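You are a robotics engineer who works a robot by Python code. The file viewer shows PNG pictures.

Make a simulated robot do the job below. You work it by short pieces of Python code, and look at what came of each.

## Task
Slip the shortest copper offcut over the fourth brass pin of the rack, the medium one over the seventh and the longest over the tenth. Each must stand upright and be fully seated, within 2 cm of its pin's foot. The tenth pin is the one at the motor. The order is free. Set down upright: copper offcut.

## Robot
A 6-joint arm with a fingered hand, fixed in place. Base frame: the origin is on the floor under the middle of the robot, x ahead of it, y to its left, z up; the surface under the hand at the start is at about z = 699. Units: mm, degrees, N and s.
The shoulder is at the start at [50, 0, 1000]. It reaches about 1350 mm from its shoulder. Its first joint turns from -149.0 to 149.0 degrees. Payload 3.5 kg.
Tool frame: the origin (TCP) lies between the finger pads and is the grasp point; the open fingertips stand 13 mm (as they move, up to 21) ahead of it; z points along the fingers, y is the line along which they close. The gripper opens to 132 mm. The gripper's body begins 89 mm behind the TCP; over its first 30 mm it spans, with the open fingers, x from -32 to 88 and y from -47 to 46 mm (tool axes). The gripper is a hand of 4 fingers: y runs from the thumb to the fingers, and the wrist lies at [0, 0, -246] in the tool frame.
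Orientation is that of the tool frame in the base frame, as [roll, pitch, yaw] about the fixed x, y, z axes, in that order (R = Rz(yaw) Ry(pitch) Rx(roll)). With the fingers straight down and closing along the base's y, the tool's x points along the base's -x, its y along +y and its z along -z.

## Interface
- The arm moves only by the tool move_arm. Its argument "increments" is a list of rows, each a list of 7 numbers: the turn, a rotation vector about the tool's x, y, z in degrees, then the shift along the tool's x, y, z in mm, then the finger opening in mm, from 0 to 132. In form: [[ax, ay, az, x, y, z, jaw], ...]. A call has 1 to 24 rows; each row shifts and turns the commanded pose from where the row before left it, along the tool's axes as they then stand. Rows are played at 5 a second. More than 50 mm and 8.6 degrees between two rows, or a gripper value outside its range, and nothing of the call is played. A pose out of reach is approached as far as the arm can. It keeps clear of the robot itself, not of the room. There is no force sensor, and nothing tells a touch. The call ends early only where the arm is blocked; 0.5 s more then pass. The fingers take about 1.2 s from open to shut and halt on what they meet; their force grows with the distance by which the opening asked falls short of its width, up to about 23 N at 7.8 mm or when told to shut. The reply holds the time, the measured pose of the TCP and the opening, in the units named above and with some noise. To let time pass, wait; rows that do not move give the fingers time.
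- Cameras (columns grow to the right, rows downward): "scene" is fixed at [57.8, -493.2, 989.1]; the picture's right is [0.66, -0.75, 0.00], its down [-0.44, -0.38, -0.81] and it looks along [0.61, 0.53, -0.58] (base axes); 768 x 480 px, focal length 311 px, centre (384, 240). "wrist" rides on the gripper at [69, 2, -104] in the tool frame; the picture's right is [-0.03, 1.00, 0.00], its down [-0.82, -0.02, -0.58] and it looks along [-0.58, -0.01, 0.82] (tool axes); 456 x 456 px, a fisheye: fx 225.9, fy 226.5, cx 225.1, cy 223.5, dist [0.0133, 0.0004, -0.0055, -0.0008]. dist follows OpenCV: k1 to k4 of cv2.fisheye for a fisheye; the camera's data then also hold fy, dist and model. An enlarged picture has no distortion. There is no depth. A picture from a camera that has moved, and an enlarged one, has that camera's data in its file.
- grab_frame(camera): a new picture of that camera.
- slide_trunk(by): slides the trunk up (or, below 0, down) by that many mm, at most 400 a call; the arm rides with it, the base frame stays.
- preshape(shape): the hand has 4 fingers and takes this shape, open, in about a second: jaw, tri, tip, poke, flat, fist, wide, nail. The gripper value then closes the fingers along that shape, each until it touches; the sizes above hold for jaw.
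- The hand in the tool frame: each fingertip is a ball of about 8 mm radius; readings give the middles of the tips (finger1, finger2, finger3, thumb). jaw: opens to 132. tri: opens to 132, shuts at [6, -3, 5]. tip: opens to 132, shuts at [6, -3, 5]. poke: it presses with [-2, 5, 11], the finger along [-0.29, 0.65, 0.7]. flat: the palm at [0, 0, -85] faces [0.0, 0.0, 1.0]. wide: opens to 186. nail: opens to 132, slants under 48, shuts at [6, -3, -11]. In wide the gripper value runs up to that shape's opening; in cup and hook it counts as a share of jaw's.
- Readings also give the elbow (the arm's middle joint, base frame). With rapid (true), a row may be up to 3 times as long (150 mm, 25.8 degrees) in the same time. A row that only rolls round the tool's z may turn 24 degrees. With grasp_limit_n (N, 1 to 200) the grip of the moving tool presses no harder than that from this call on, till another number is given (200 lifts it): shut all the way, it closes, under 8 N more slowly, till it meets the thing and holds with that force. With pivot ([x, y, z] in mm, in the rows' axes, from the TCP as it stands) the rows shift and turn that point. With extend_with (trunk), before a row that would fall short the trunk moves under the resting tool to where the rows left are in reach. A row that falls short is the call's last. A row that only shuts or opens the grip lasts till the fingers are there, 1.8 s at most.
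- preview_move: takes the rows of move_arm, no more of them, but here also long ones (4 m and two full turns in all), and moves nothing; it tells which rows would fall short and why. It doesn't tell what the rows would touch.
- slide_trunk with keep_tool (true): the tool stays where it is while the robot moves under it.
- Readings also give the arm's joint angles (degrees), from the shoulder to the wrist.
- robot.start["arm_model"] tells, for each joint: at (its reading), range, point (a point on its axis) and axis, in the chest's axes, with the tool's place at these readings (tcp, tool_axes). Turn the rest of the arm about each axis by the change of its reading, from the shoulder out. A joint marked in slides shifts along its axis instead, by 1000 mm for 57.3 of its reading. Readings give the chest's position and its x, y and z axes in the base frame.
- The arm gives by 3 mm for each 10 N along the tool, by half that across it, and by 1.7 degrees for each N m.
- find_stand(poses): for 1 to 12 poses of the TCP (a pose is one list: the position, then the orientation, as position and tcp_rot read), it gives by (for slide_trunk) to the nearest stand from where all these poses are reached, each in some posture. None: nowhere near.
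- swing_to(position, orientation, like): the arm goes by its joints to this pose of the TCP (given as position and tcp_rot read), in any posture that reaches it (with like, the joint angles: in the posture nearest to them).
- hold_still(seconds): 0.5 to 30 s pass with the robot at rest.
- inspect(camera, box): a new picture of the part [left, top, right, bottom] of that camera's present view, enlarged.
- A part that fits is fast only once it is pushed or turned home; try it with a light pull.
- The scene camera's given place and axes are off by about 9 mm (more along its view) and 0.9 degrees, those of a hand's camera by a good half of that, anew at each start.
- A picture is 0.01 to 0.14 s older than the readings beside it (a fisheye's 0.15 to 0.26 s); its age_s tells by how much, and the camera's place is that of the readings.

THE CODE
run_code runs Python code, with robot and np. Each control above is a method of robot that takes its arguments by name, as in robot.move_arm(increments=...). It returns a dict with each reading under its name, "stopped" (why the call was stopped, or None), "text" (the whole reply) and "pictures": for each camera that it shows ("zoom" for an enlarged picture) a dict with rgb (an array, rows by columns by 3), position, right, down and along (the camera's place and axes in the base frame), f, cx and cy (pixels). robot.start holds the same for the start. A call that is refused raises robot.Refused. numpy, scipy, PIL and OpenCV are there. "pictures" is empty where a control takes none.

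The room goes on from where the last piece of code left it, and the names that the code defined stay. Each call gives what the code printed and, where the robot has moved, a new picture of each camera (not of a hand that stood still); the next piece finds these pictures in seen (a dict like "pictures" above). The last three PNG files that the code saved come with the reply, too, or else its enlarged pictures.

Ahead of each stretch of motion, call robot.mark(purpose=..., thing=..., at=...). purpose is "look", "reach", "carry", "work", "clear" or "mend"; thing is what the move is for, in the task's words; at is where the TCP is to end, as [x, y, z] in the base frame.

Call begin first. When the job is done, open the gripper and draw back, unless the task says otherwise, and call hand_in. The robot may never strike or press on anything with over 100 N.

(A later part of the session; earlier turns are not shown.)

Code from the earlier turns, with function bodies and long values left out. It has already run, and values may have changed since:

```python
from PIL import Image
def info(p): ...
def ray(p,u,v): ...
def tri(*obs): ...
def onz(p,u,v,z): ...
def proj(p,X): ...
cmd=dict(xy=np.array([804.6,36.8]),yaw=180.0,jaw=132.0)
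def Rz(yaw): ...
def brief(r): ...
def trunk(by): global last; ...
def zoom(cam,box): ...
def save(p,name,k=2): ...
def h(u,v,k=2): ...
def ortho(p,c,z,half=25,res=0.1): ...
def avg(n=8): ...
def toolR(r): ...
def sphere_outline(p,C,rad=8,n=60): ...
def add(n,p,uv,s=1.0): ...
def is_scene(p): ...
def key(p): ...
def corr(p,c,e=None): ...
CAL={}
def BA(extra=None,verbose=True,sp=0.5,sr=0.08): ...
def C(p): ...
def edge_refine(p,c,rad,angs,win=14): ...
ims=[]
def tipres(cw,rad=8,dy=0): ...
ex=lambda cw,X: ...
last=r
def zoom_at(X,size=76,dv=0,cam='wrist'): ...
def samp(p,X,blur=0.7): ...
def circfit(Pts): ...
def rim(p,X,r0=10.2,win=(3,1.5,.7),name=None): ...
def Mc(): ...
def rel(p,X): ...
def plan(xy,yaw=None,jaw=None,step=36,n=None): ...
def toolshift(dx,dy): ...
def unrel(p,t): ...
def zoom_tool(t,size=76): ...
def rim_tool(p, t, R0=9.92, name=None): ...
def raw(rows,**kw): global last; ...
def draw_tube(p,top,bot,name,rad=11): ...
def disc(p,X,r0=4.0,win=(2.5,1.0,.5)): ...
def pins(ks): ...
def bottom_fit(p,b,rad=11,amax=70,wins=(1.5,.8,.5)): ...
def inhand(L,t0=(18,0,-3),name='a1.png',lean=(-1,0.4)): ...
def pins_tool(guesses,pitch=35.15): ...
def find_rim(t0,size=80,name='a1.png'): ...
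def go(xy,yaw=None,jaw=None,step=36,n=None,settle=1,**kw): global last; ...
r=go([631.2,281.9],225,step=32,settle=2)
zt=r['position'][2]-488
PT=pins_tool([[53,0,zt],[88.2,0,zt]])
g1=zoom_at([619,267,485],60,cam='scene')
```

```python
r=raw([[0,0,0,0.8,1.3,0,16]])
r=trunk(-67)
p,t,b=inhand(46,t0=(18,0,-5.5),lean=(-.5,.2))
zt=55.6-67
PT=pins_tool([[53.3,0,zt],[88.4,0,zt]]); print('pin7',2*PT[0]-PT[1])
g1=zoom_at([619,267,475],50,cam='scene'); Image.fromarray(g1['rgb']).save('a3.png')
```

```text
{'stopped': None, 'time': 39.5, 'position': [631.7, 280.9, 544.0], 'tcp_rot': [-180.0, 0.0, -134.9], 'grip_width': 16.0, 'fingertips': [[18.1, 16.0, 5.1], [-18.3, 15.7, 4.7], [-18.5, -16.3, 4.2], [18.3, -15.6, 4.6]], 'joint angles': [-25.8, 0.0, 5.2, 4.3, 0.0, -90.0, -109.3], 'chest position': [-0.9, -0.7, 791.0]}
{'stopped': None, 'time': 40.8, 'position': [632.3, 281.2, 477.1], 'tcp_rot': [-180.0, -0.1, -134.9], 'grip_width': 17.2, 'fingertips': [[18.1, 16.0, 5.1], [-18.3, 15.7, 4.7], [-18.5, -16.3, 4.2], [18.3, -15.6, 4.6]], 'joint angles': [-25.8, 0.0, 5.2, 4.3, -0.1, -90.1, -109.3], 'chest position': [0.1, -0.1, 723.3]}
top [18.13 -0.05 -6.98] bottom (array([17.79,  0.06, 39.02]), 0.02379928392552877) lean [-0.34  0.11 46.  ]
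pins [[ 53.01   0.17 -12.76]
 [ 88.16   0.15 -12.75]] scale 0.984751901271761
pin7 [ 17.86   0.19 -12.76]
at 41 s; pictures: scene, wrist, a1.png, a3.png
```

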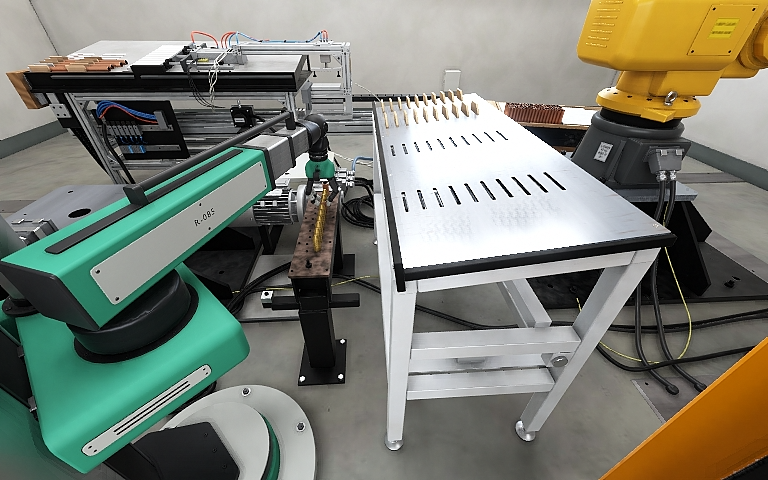

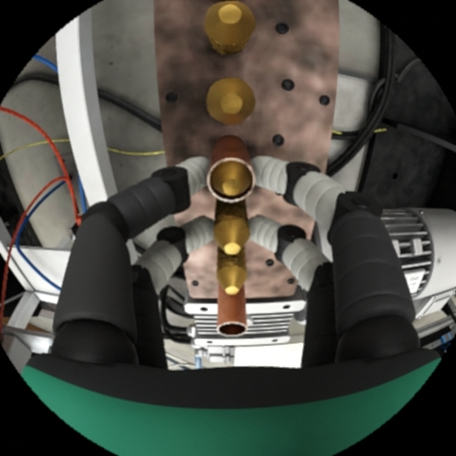

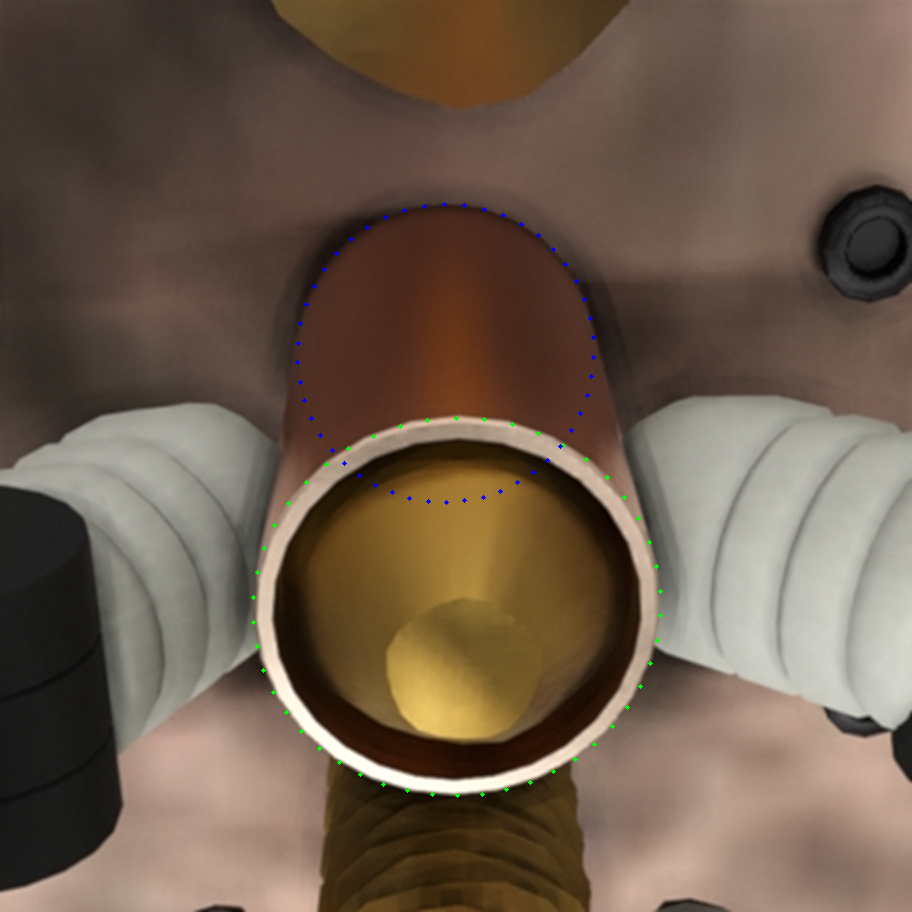

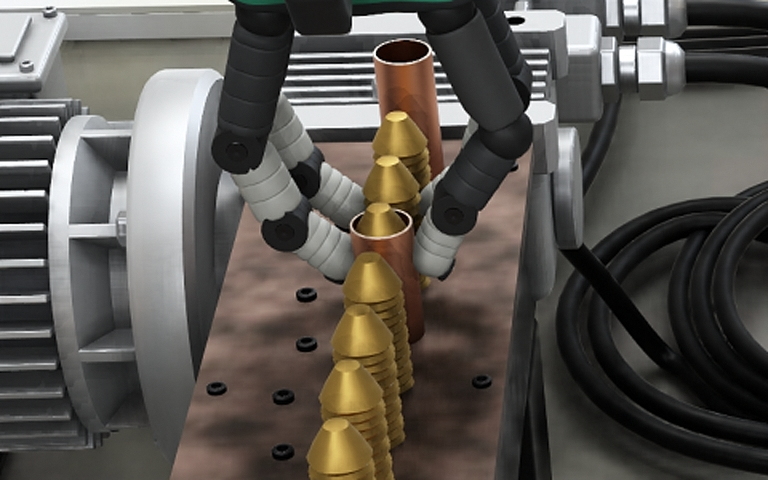

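```python
robot.mark(purpose='clear',thing='medium copper offcut',at=[631,282,526])
r=raw([[0,0,0,0,0,0,38]])
r=trunk(49)
g1=zoom_at([619,267,470],50,cam='scene'); Image.fromarray(g1['rgb']).save('a3.png')
robot.mark(purpose='reach',thing='shortest copper offcut',at=[707,801,445])
r=go([704.9,803.2],225,settle=2)
s1,t1,t2=find_rim([18,0,r['position'][2]-447.8])
```

```text
{'stopped': None, 'time': 41.7, 'position': [632.4, 281.1, 477.1], 'tcp_rot': [-180.0, 0.0, -134.9], 'grip_width': 38.5, 'fingertips': [[18.4, 25.4, 4.0], [-18.4, 27.1, 4.6], [-17.9, -27.6, 5.1], [17.7, -27.3, 4.4]], 'joint angles': [-25.8, 0.0, 5.2, 4.3, 0.0, -90.0, -109.3], 'chest position': [0.2, -0.1, 723.3]}
{'stopped': None, 'time': 42.9, 'position': [631.8, 281.4, 526.0], 'tcp_rot': [-180.0, 0.0, -134.9], 'grip_width': 38.3, 'fingertips': [[18.0, 27.1, 5.5], [-18.4, 27.1, 4.6], [-17.9, -27.6, 5.1], [17.7, -27.3, 4.4]], 'joint angles': [-25.8, 0.0, 5.2, 4.3, 0.0, -90.0, -109.3], 'chest position': [0.6, 1.0, 772.2]}
{'stopped': None, 'time': 46.7, 'position': [709.2, 802.6, 526.4], 'tcp_rot': [-179.9, -0.1, -134.9], 'grip_width': 38.3, 'fingertips': [[18.0, 27.1, 5.5], [-18.4, 27.1, 4.6], [-17.9, -27.6, 5.1], [17.7, -27.3, 4.4]], 'joint angles': [-50.7, 0.0, 16.4, 15.6, -0.1, -90.1, -84.4], 'chest position': [0.6, 1.0, 772.1]}
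rim at given height [20.17 -0.14 78.6 ] by size (array([20.26, -0.15, 78.19]), 0.020483015739362287) base [693.65 788.94 448.14] age 0.186 cam [658.7 754.8 630.5]
at 47 s; pictures: scene, wrist, a3.png, a1.png
```

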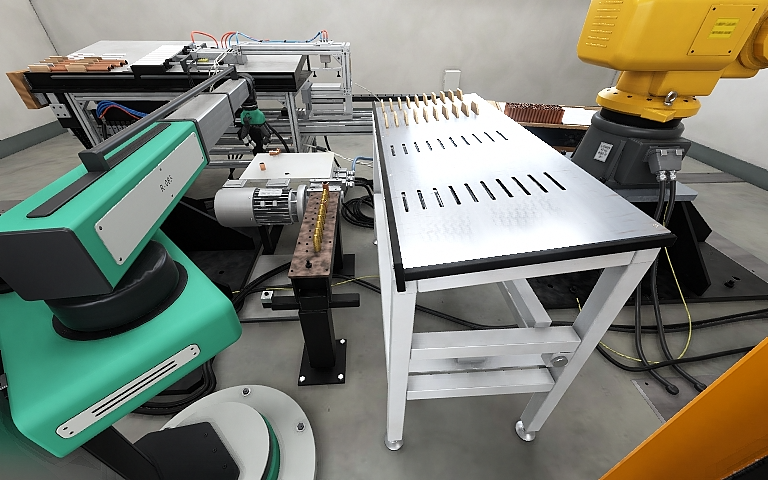

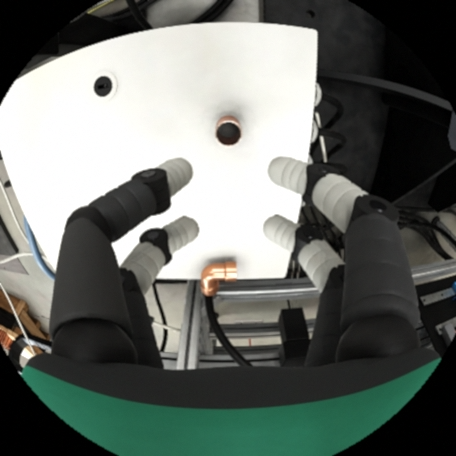

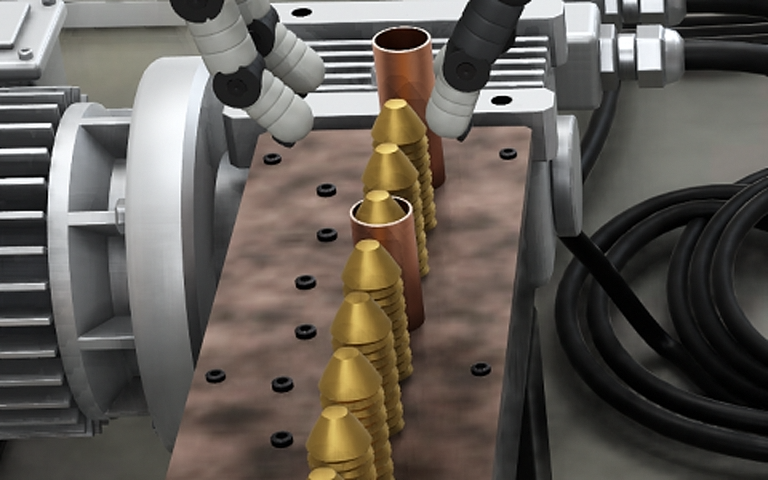

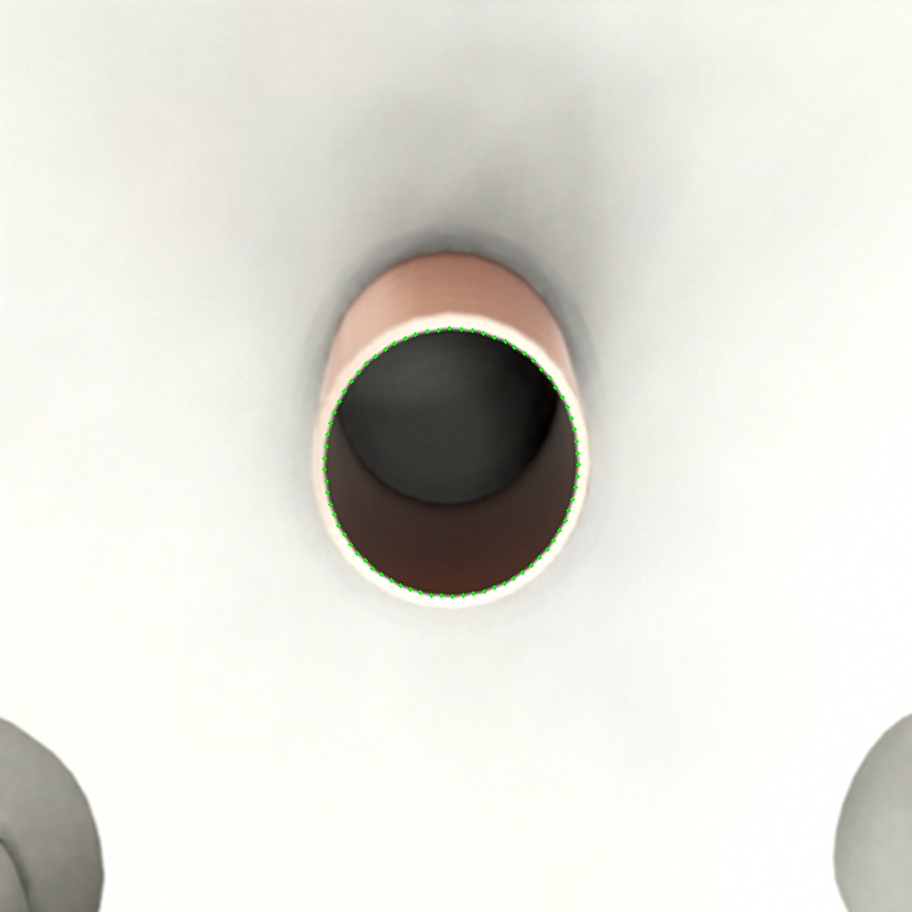

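```python
r=trunk(-80.5)
s2=zoom_tool([18,0,12],100); t=rim_tool(s2,[20,0,-3],name='a1.png')[0]; print(t, bottom_fit(s2,t+[-.4,0,31]))
```

```text
{'stopped': None, 'time': 48.2, 'position': [708.9, 801.8, 444.1], 'tcp_rot': [-180.0, 0.0, -134.9], 'grip_width': 38.3, 'fingertips': [[18.0, 27.1, 5.5], [-18.4, 27.1, 4.6], [-17.9, -27.6, 5.1], [17.7, -27.3, 4.4]], 'joint angles': [-50.6, 0.0, 16.3, 15.6, 0.0, -90.0, -84.4], 'chest position': [0.5, 0.1, 691.5]}
[19.92 -0.19 -3.39] (array([19.32, -0.15, 27.61]), 0.03401247274233299)
at 48 s; pictures: scene, wrist, a1.png
```

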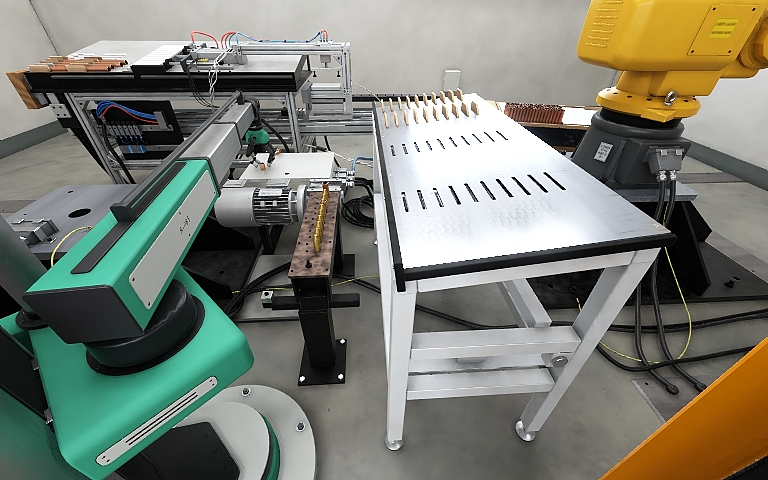

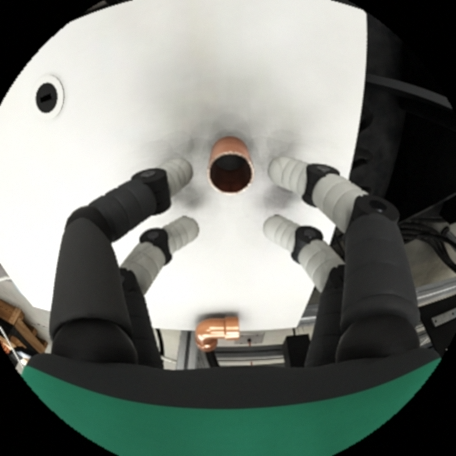

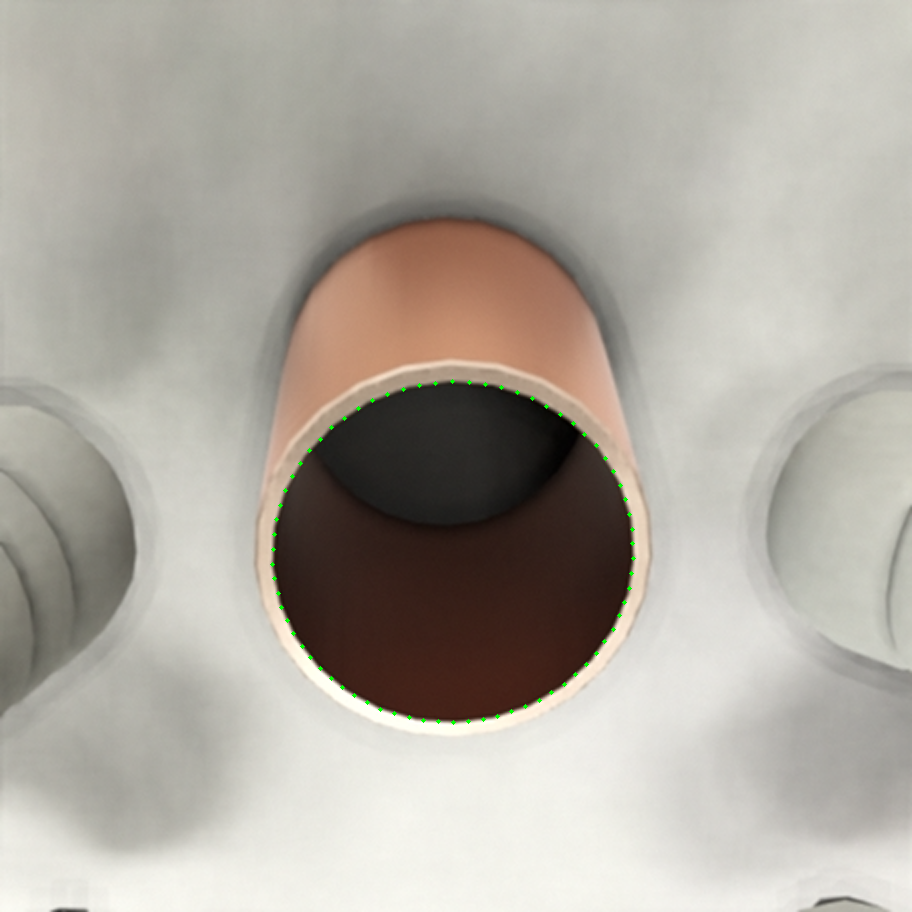

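```python
r=raw([[0,0,0,1.8,-0.3,0,31],[0,0,0,0,0,0,24],[0,0,0,0,0,0,16.5],[0,0,0,0,0,0,16.5]],grasp_limit_n=2)
p,t,b=inhand(31,t0=(18,0,-3),lean=(-.5,.1))
```

```text
{'stopped': None, 'time': 49.8, 'position': [707.7, 801.4, 445.1], 'tcp_rot': [-180.0, 0.0, -134.9], 'grip_width': 18.5, 'fingertips': [[18.0, 16.9, 6.4], [-18.3, 16.8, 3.9], [-17.7, -13.6, 3.7], [18.3, -18.0, 5.4]], 'joint angles': [-50.7, 0.0, 16.3, 15.6, 0.0, -90.0, -84.4], 'chest position': [0.5, 0.1, 691.6]}
top [18.88 -0.29 -2.56] bottom (array([18.24, -0.29, 28.44]), 0.02512870300246739) lean [-0.64  0.   31.  ]
at 50 s; pictures: scene, wrist, a1.png
```

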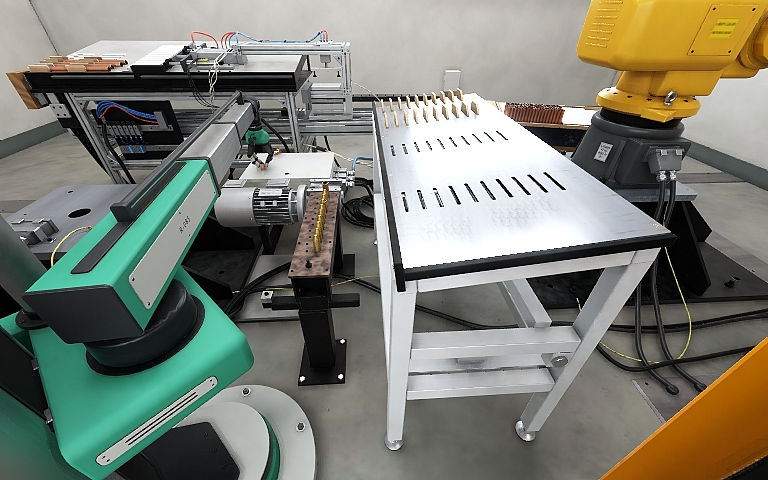

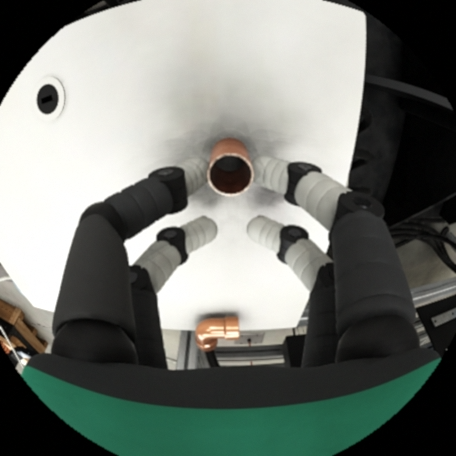

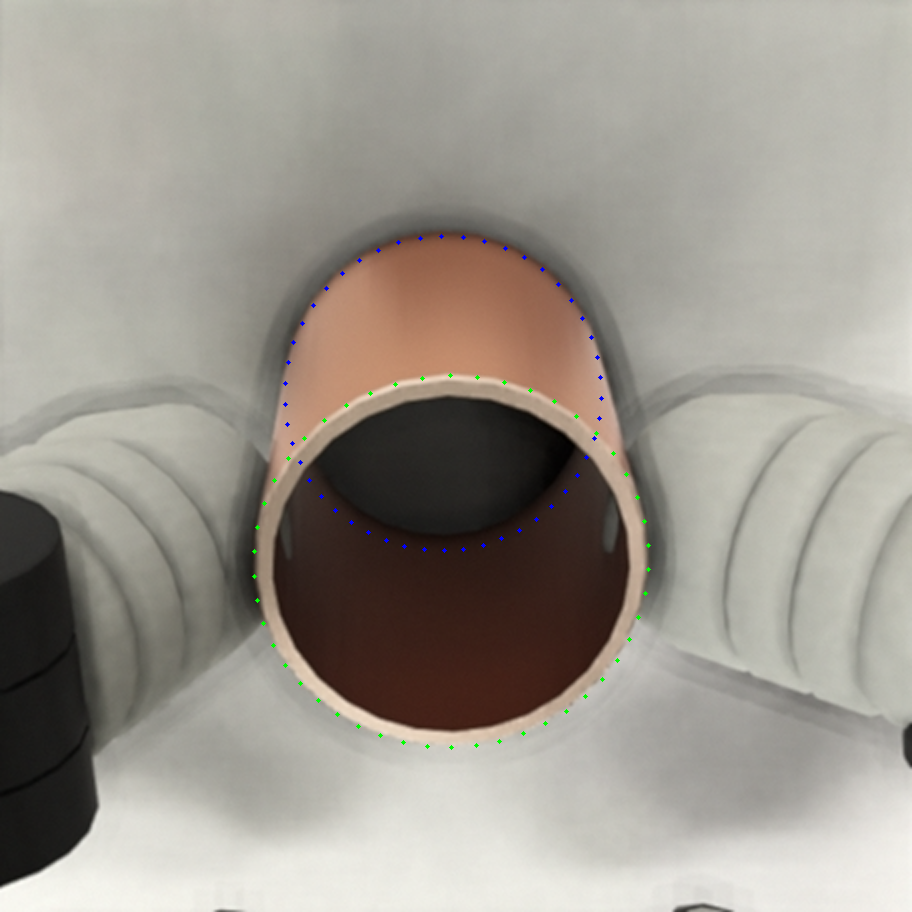

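```python
robot.mark(purpose='carry',thing='shortest copper offcut',at=[557,207,463])
r=trunk(86)
p,t,b=inhand(31,t0=(18.8,0,-2.5),lean=(-.5,.1),name='a2.png')
assert abs(t[2]+2.5)<1.5 and abs(t[0]-18.8)<1.2
r=go([554.8,208.8],225,step=34,settle=2)
p,t,b=inhand(31,t0=(18.8,0,-2.5),lean=(-.5,.1))
zt=r['position'][2]-488
PT=pins_tool([[53.5,0,zt],[88.7,0,zt]]); print('pin4',2*PT[0]-PT[1])
g1=zoom_at([560,210,480],80,cam='scene'); Image.fromarray(g1['rgb']).save('a3.png')
```

```text
{'stopped': None, 'time': 51.3, 'position': [708.3, 800.9, 531.2], 'tcp_rot': [-180.0, 0.0, -134.9], 'grip_width': 18.2, 'fingertips': [[18.0, 16.9, 6.4], [-17.6, 14.8, 4.6], [-17.7, -13.6, 3.7], [17.5, -16.6, 4.6]], 'joint angles': [-50.7, 0.0, 16.3, 15.6, 0.0, -90.0, -84.4], 'chest position': [-0.6, 0.1, 778.6]}
top [19.05 -0.24 -2.43] bottom (array([18.35, -0.59, 28.57]), 0.01835294090757067) lean [-0.69 -0.35 31.  ]
{'stopped': None, 'time': 55.9, 'position': [557.0, 208.9, 531.4], 'tcp_rot': [-180.0, 0.0, -134.9], 'grip_width': 18.2, 'fingertips': [[18.0, 16.9, 6.4], [-17.6, 14.8, 4.6], [-17.7, -13.6, 3.7], [17.5, -16.6, 4.6]], 'joint angles': [-22.4, 0.0, 2.3, 1.7, 0.0, -90.0, -112.7], 'chest position': [-0.0, -0.4, 777.1]}
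top [19.19 -0.31 -2.56] bottom (array([18.2 , -0.69, 28.44]), 0.021329689981586242) lean [-0.99 -0.38 31.  ]
pins [[54.79 -1.47 42.87]
 [89.94 -1.51 42.87]] scale 0.9962977560183076
pin4 [19.64 -1.43 42.87]
at 56 s; pictures: scene, wrist, a2.png, a1.png, a3.png
```

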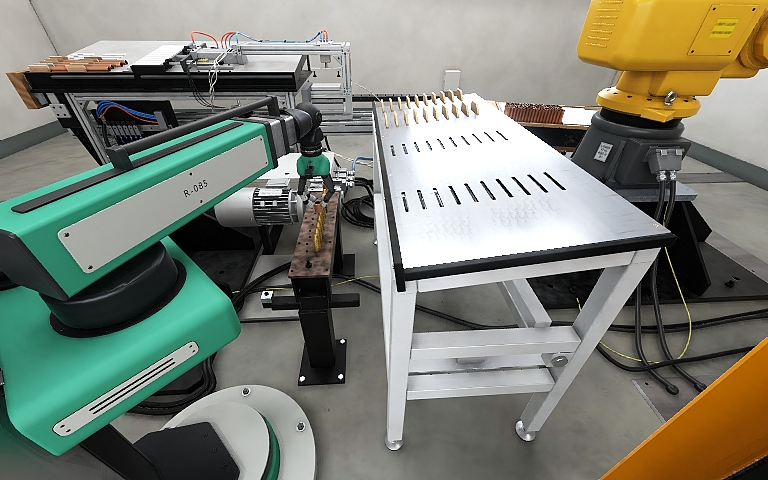

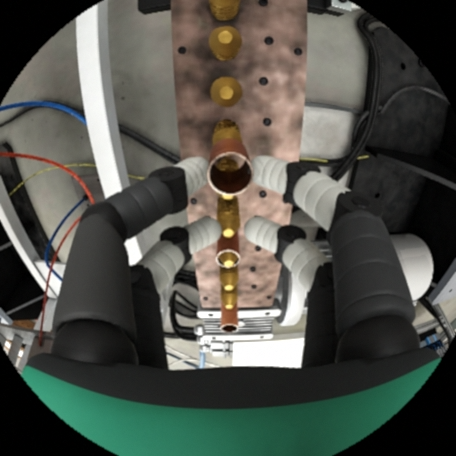

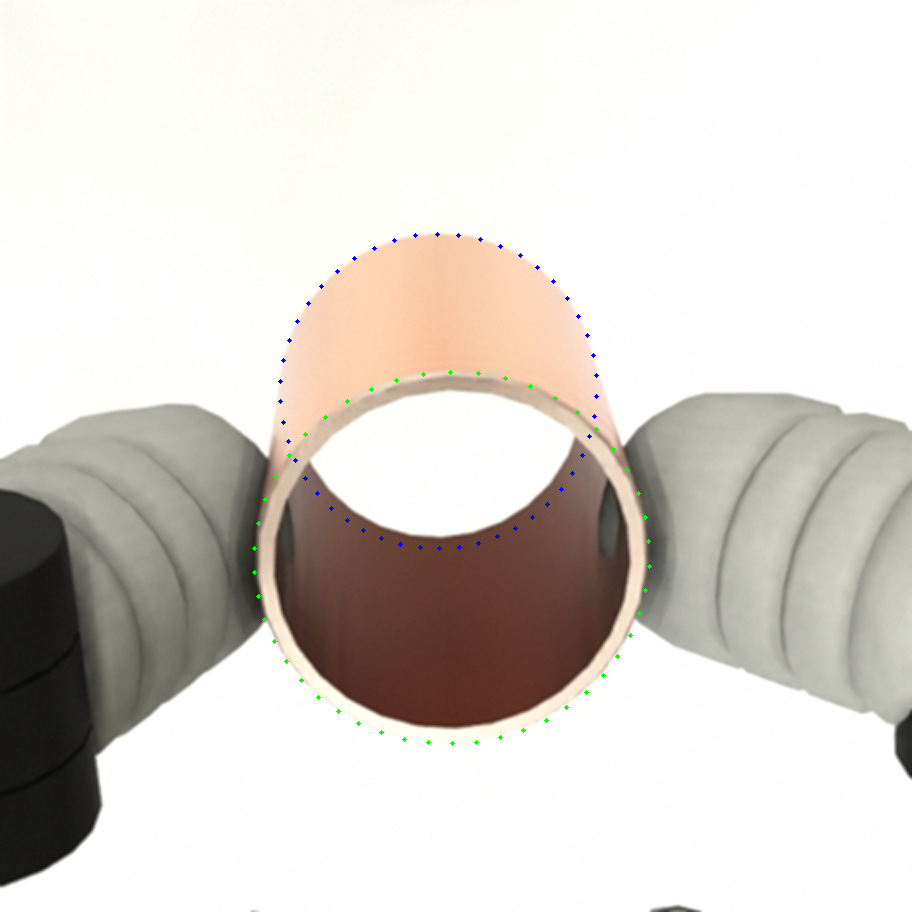

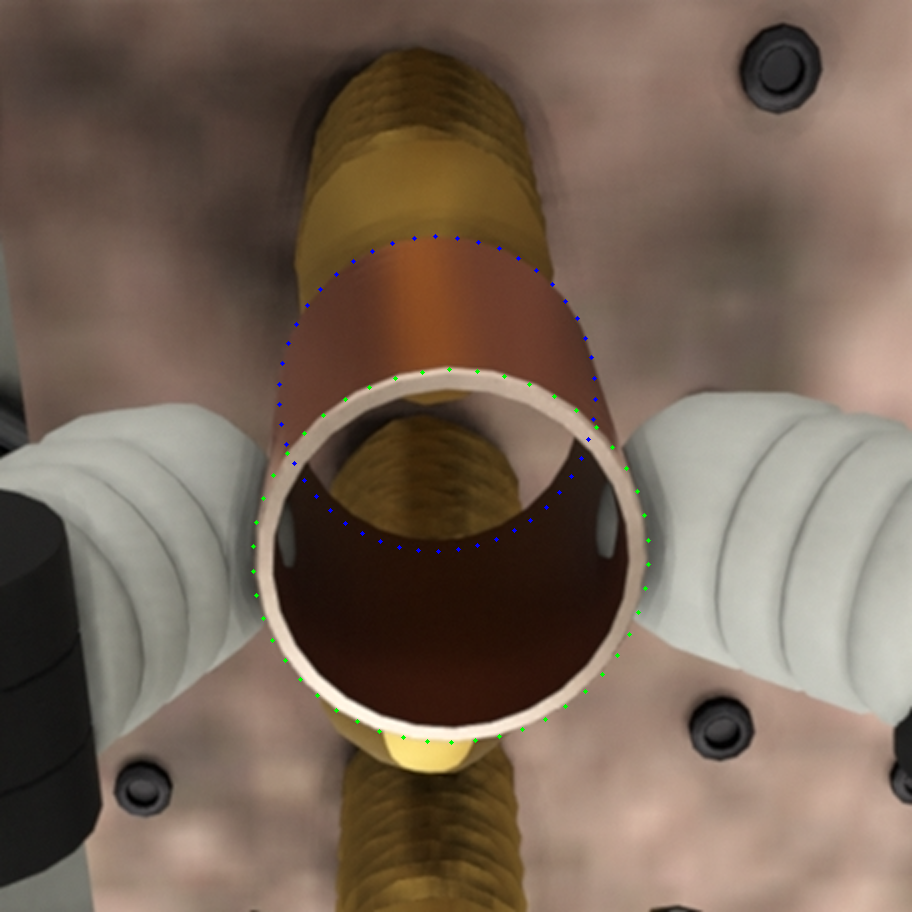

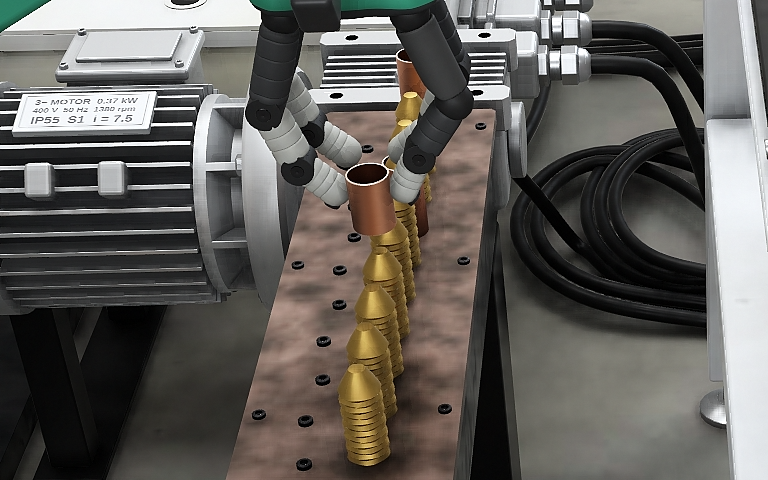

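```python
r=raw([[0,0,0,0.9,-0.9,0,16.5]])
r=trunk(-66)
g1=zoom_at([550,200,470],60,cam='scene'); Image.fromarray(g1['rgb']).save('a3.png')
p=zoom_tool([18,0,8],110); save(p,'a1.png')
zt=42.87-66.5
PT=pins_tool([[54,-.5,zt],[89,-.5,zt]]); print('pin4',2*PT[0]-PT[1])
print(bottom_fit(p,[18.3,-.5,28.3]))
```

```text
{'stopped': None, 'time': 56.5, 'position': [556.2, 209.6, 532.3], 'tcp_rot': [-180.0, 0.0, -134.9], 'grip_width': 18.2, 'fingertips': [[18.0, 16.9, 6.4], [-17.6, 14.8, 4.6], [-17.7, -13.6, 3.7], [17.5, -16.6, 4.6]], 'joint angles': [-22.3, 0.0, 2.3, 1.6, 0.0, -90.0, -112.8], 'chest position': [-0.0, -0.4, 777.1]}
{'stopped': None, 'time': 57.8, 'position': [557.5, 208.0, 464.8], 'tcp_rot': [-180.0, -0.1, -134.9], 'grip_width': 18.2, 'fingertips': [[18.0, 16.9, 6.4], [-17.6, 14.8, 4.6], [-18.1, -14.9, 5.2], [17.5, -16.6, 4.6]], 'joint angles': [-22.3, 0.0, 2.3, 1.7, -0.1, -90.0, -112.8], 'chest position': [0.1, 0.1, 711.4]}
pins [[ 53.64  -0.23 -22.41]
 [ 88.79  -0.87 -22.41]] scale 1.0159840493373982
pin4 [ 18.5    0.42 -22.4 ]
(array([18.28, -0.36, 28.3 ]), 0.0530280221070587)
at 58 s; pictures: scene, wrist, a3.png, a1.png
```

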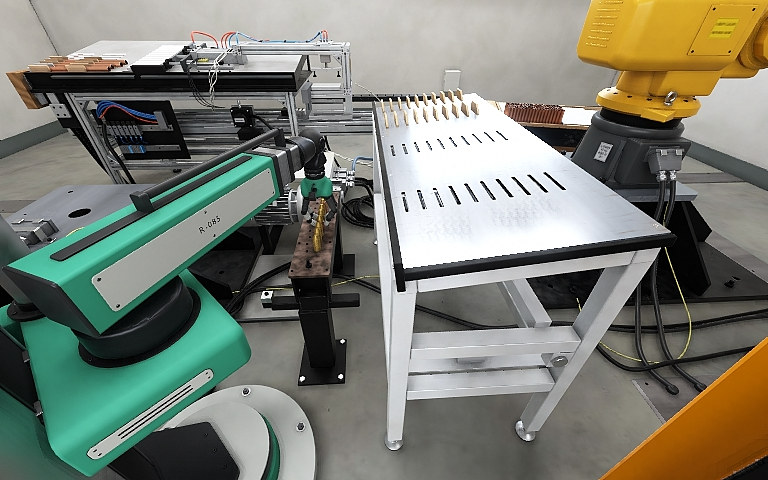

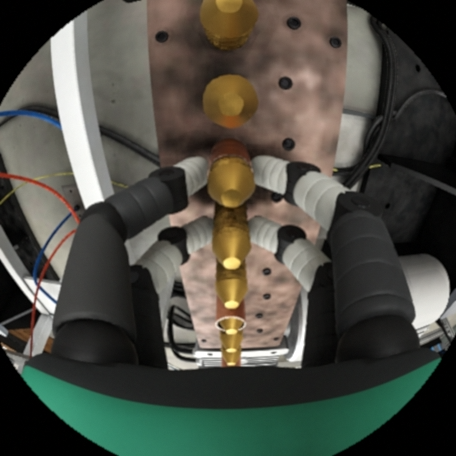

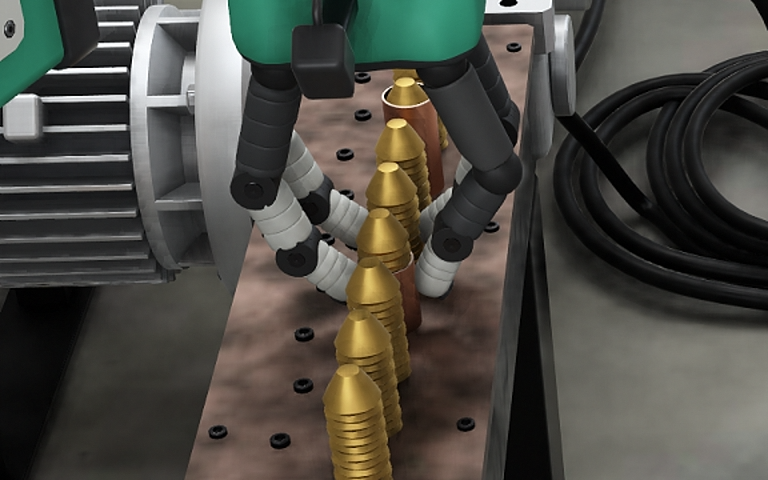

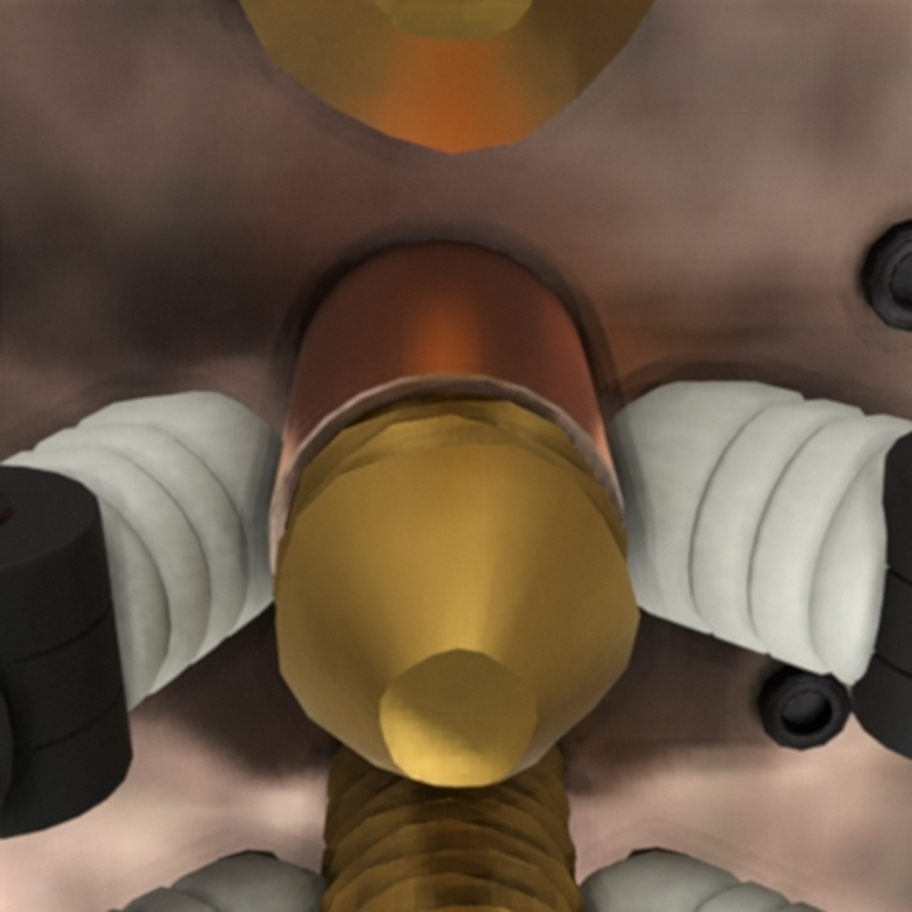

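```python
robot.mark(purpose='clear',thing='shortest copper offcut',at=[557,208,625])
r=raw([[0,0,0,0,0,0,70]])
r=trunk(160)
g1=zoom('scene',[280,172,362,258]); Image.fromarray(g1['rgb']).save('a3.png')
p=zoom('wrist',[130,70,330,270]); save(p,'a1.png')
zt=r['position'][2]
for nm,k,L in (('short',4,31),('med',7,46),('long',10,61.5)):
    X=CAL['X'][f'p{k}'].copy(); X[2]=435.5+L/2
    p=zoom_at(X,76); 
    p_t=rel(p,np.r_[X[:2],435.5]); print(nm,'foot in tool',p_t,'lower edge',bottom_fit(p,p_t,wins=(2.5,1,.5)))
    if nm=='short': ims=[]
    ims.append(p['rgb'])
Image.fromarray(np.hstack(ims)).save('a2.png')
```

```text
{'stopped': None, 'time': 59.3, 'position': [557.3, 208.1, 464.9], 'tcp_rot': [-180.0, 0.0, -134.9], 'grip_width': 69.4, 'fingertips': [[18.0, 43.6, 4.7], [-18.8, 42.0, 5.6], [-18.8, -42.1, 4.9], [18.3, -43.1, 5.7]], 'joint angles': [-22.3, 0.0, 2.3, 1.7, 0.0, -90.0, -112.8], 'chest position': [0.1, 0.1, 711.5]}
{'stopped': None, 'time': 61.5, 'position': [557.6, 206.3, 626.9], 'tcp_rot': [-180.0, 0.0, -134.9], 'grip_width': 69.7, 'fingertips': [[18.0, 43.6, 4.7], [-17.6, 43.1, 4.5], [-18.0, -43.1, 5.1], [18.3, -43.1, 5.7]], 'joint angles': [-22.3, 0.0, 2.3, 1.7, 0.0, -90.0, -112.8], 'chest position': [0.9, 0.5, 872.6]}
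short foot in tool [ 19.02  -1.09 190.43] lower edge (array([ 18.09,  -0.23, 190.43]), 0.07567134754500238)
med foot in tool [-86.06  -1.3  190.25] lower edge (array([-85.67,  -0.21, 190.25]), 0.24968380295720038)
long foot in tool [-191.31   -1.31  190.06] lower edge (array([-191.33,   -1.07,  190.06]), 0.1802138195739431)
at 61 s; pictures: scene, wrist, a3.png, a1.png, a2.png
```

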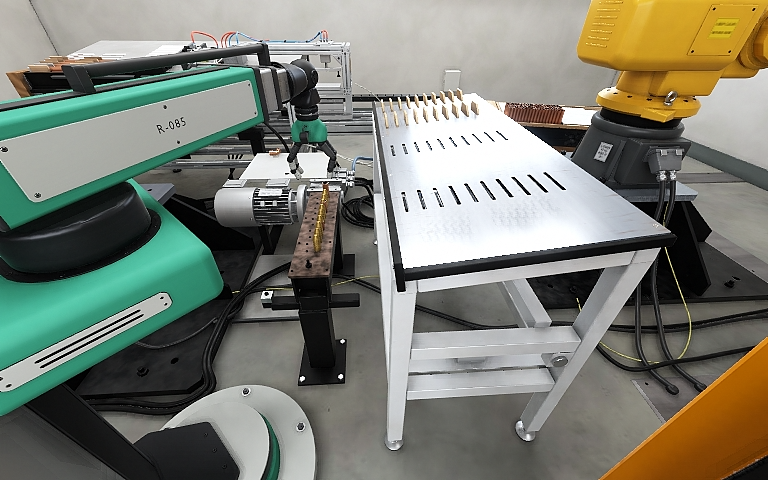

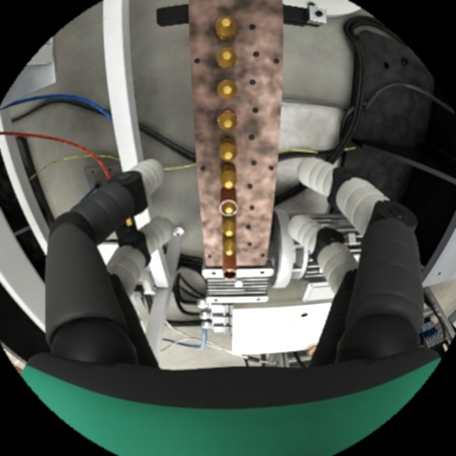

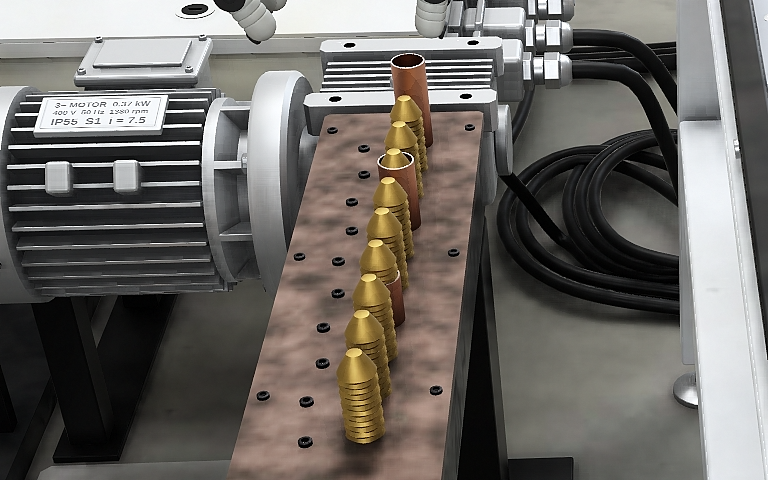

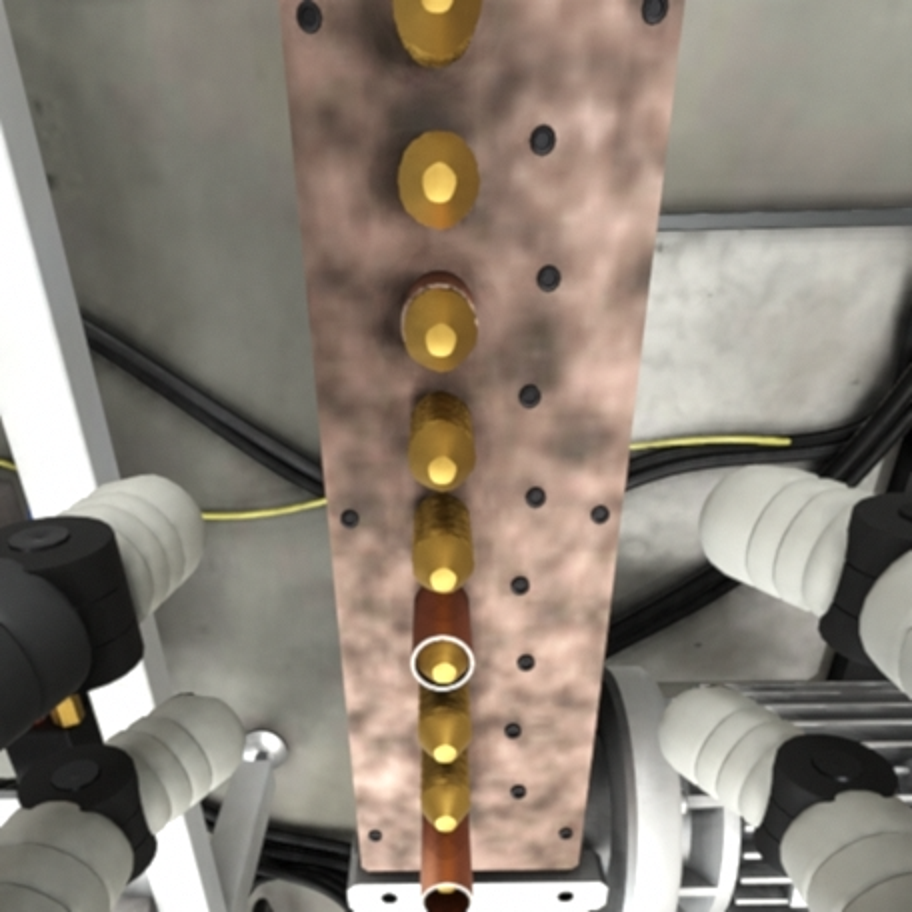

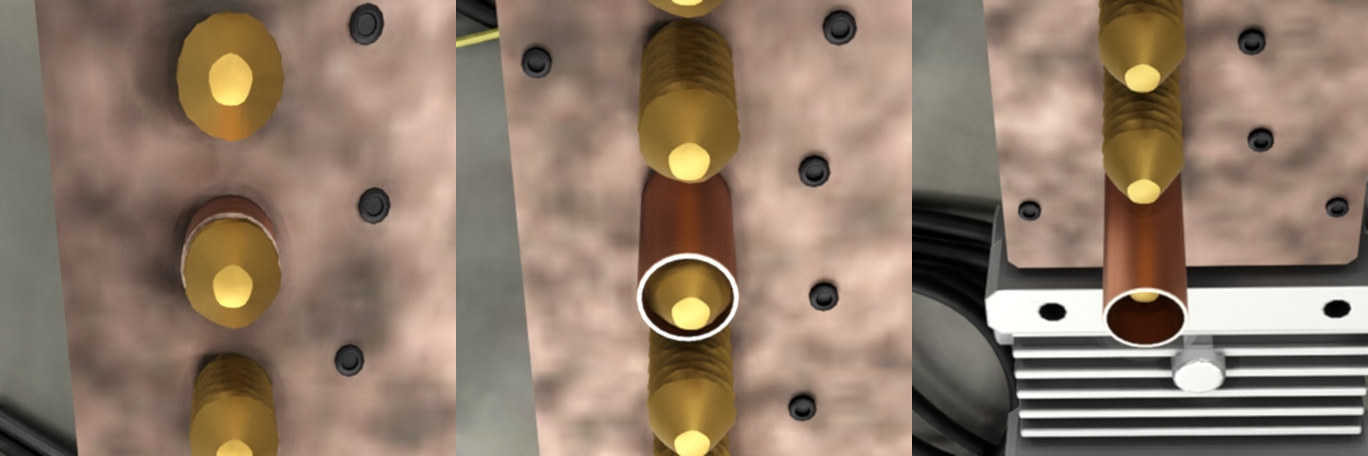

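Request:
hand_in()

```text
Handed in.
```

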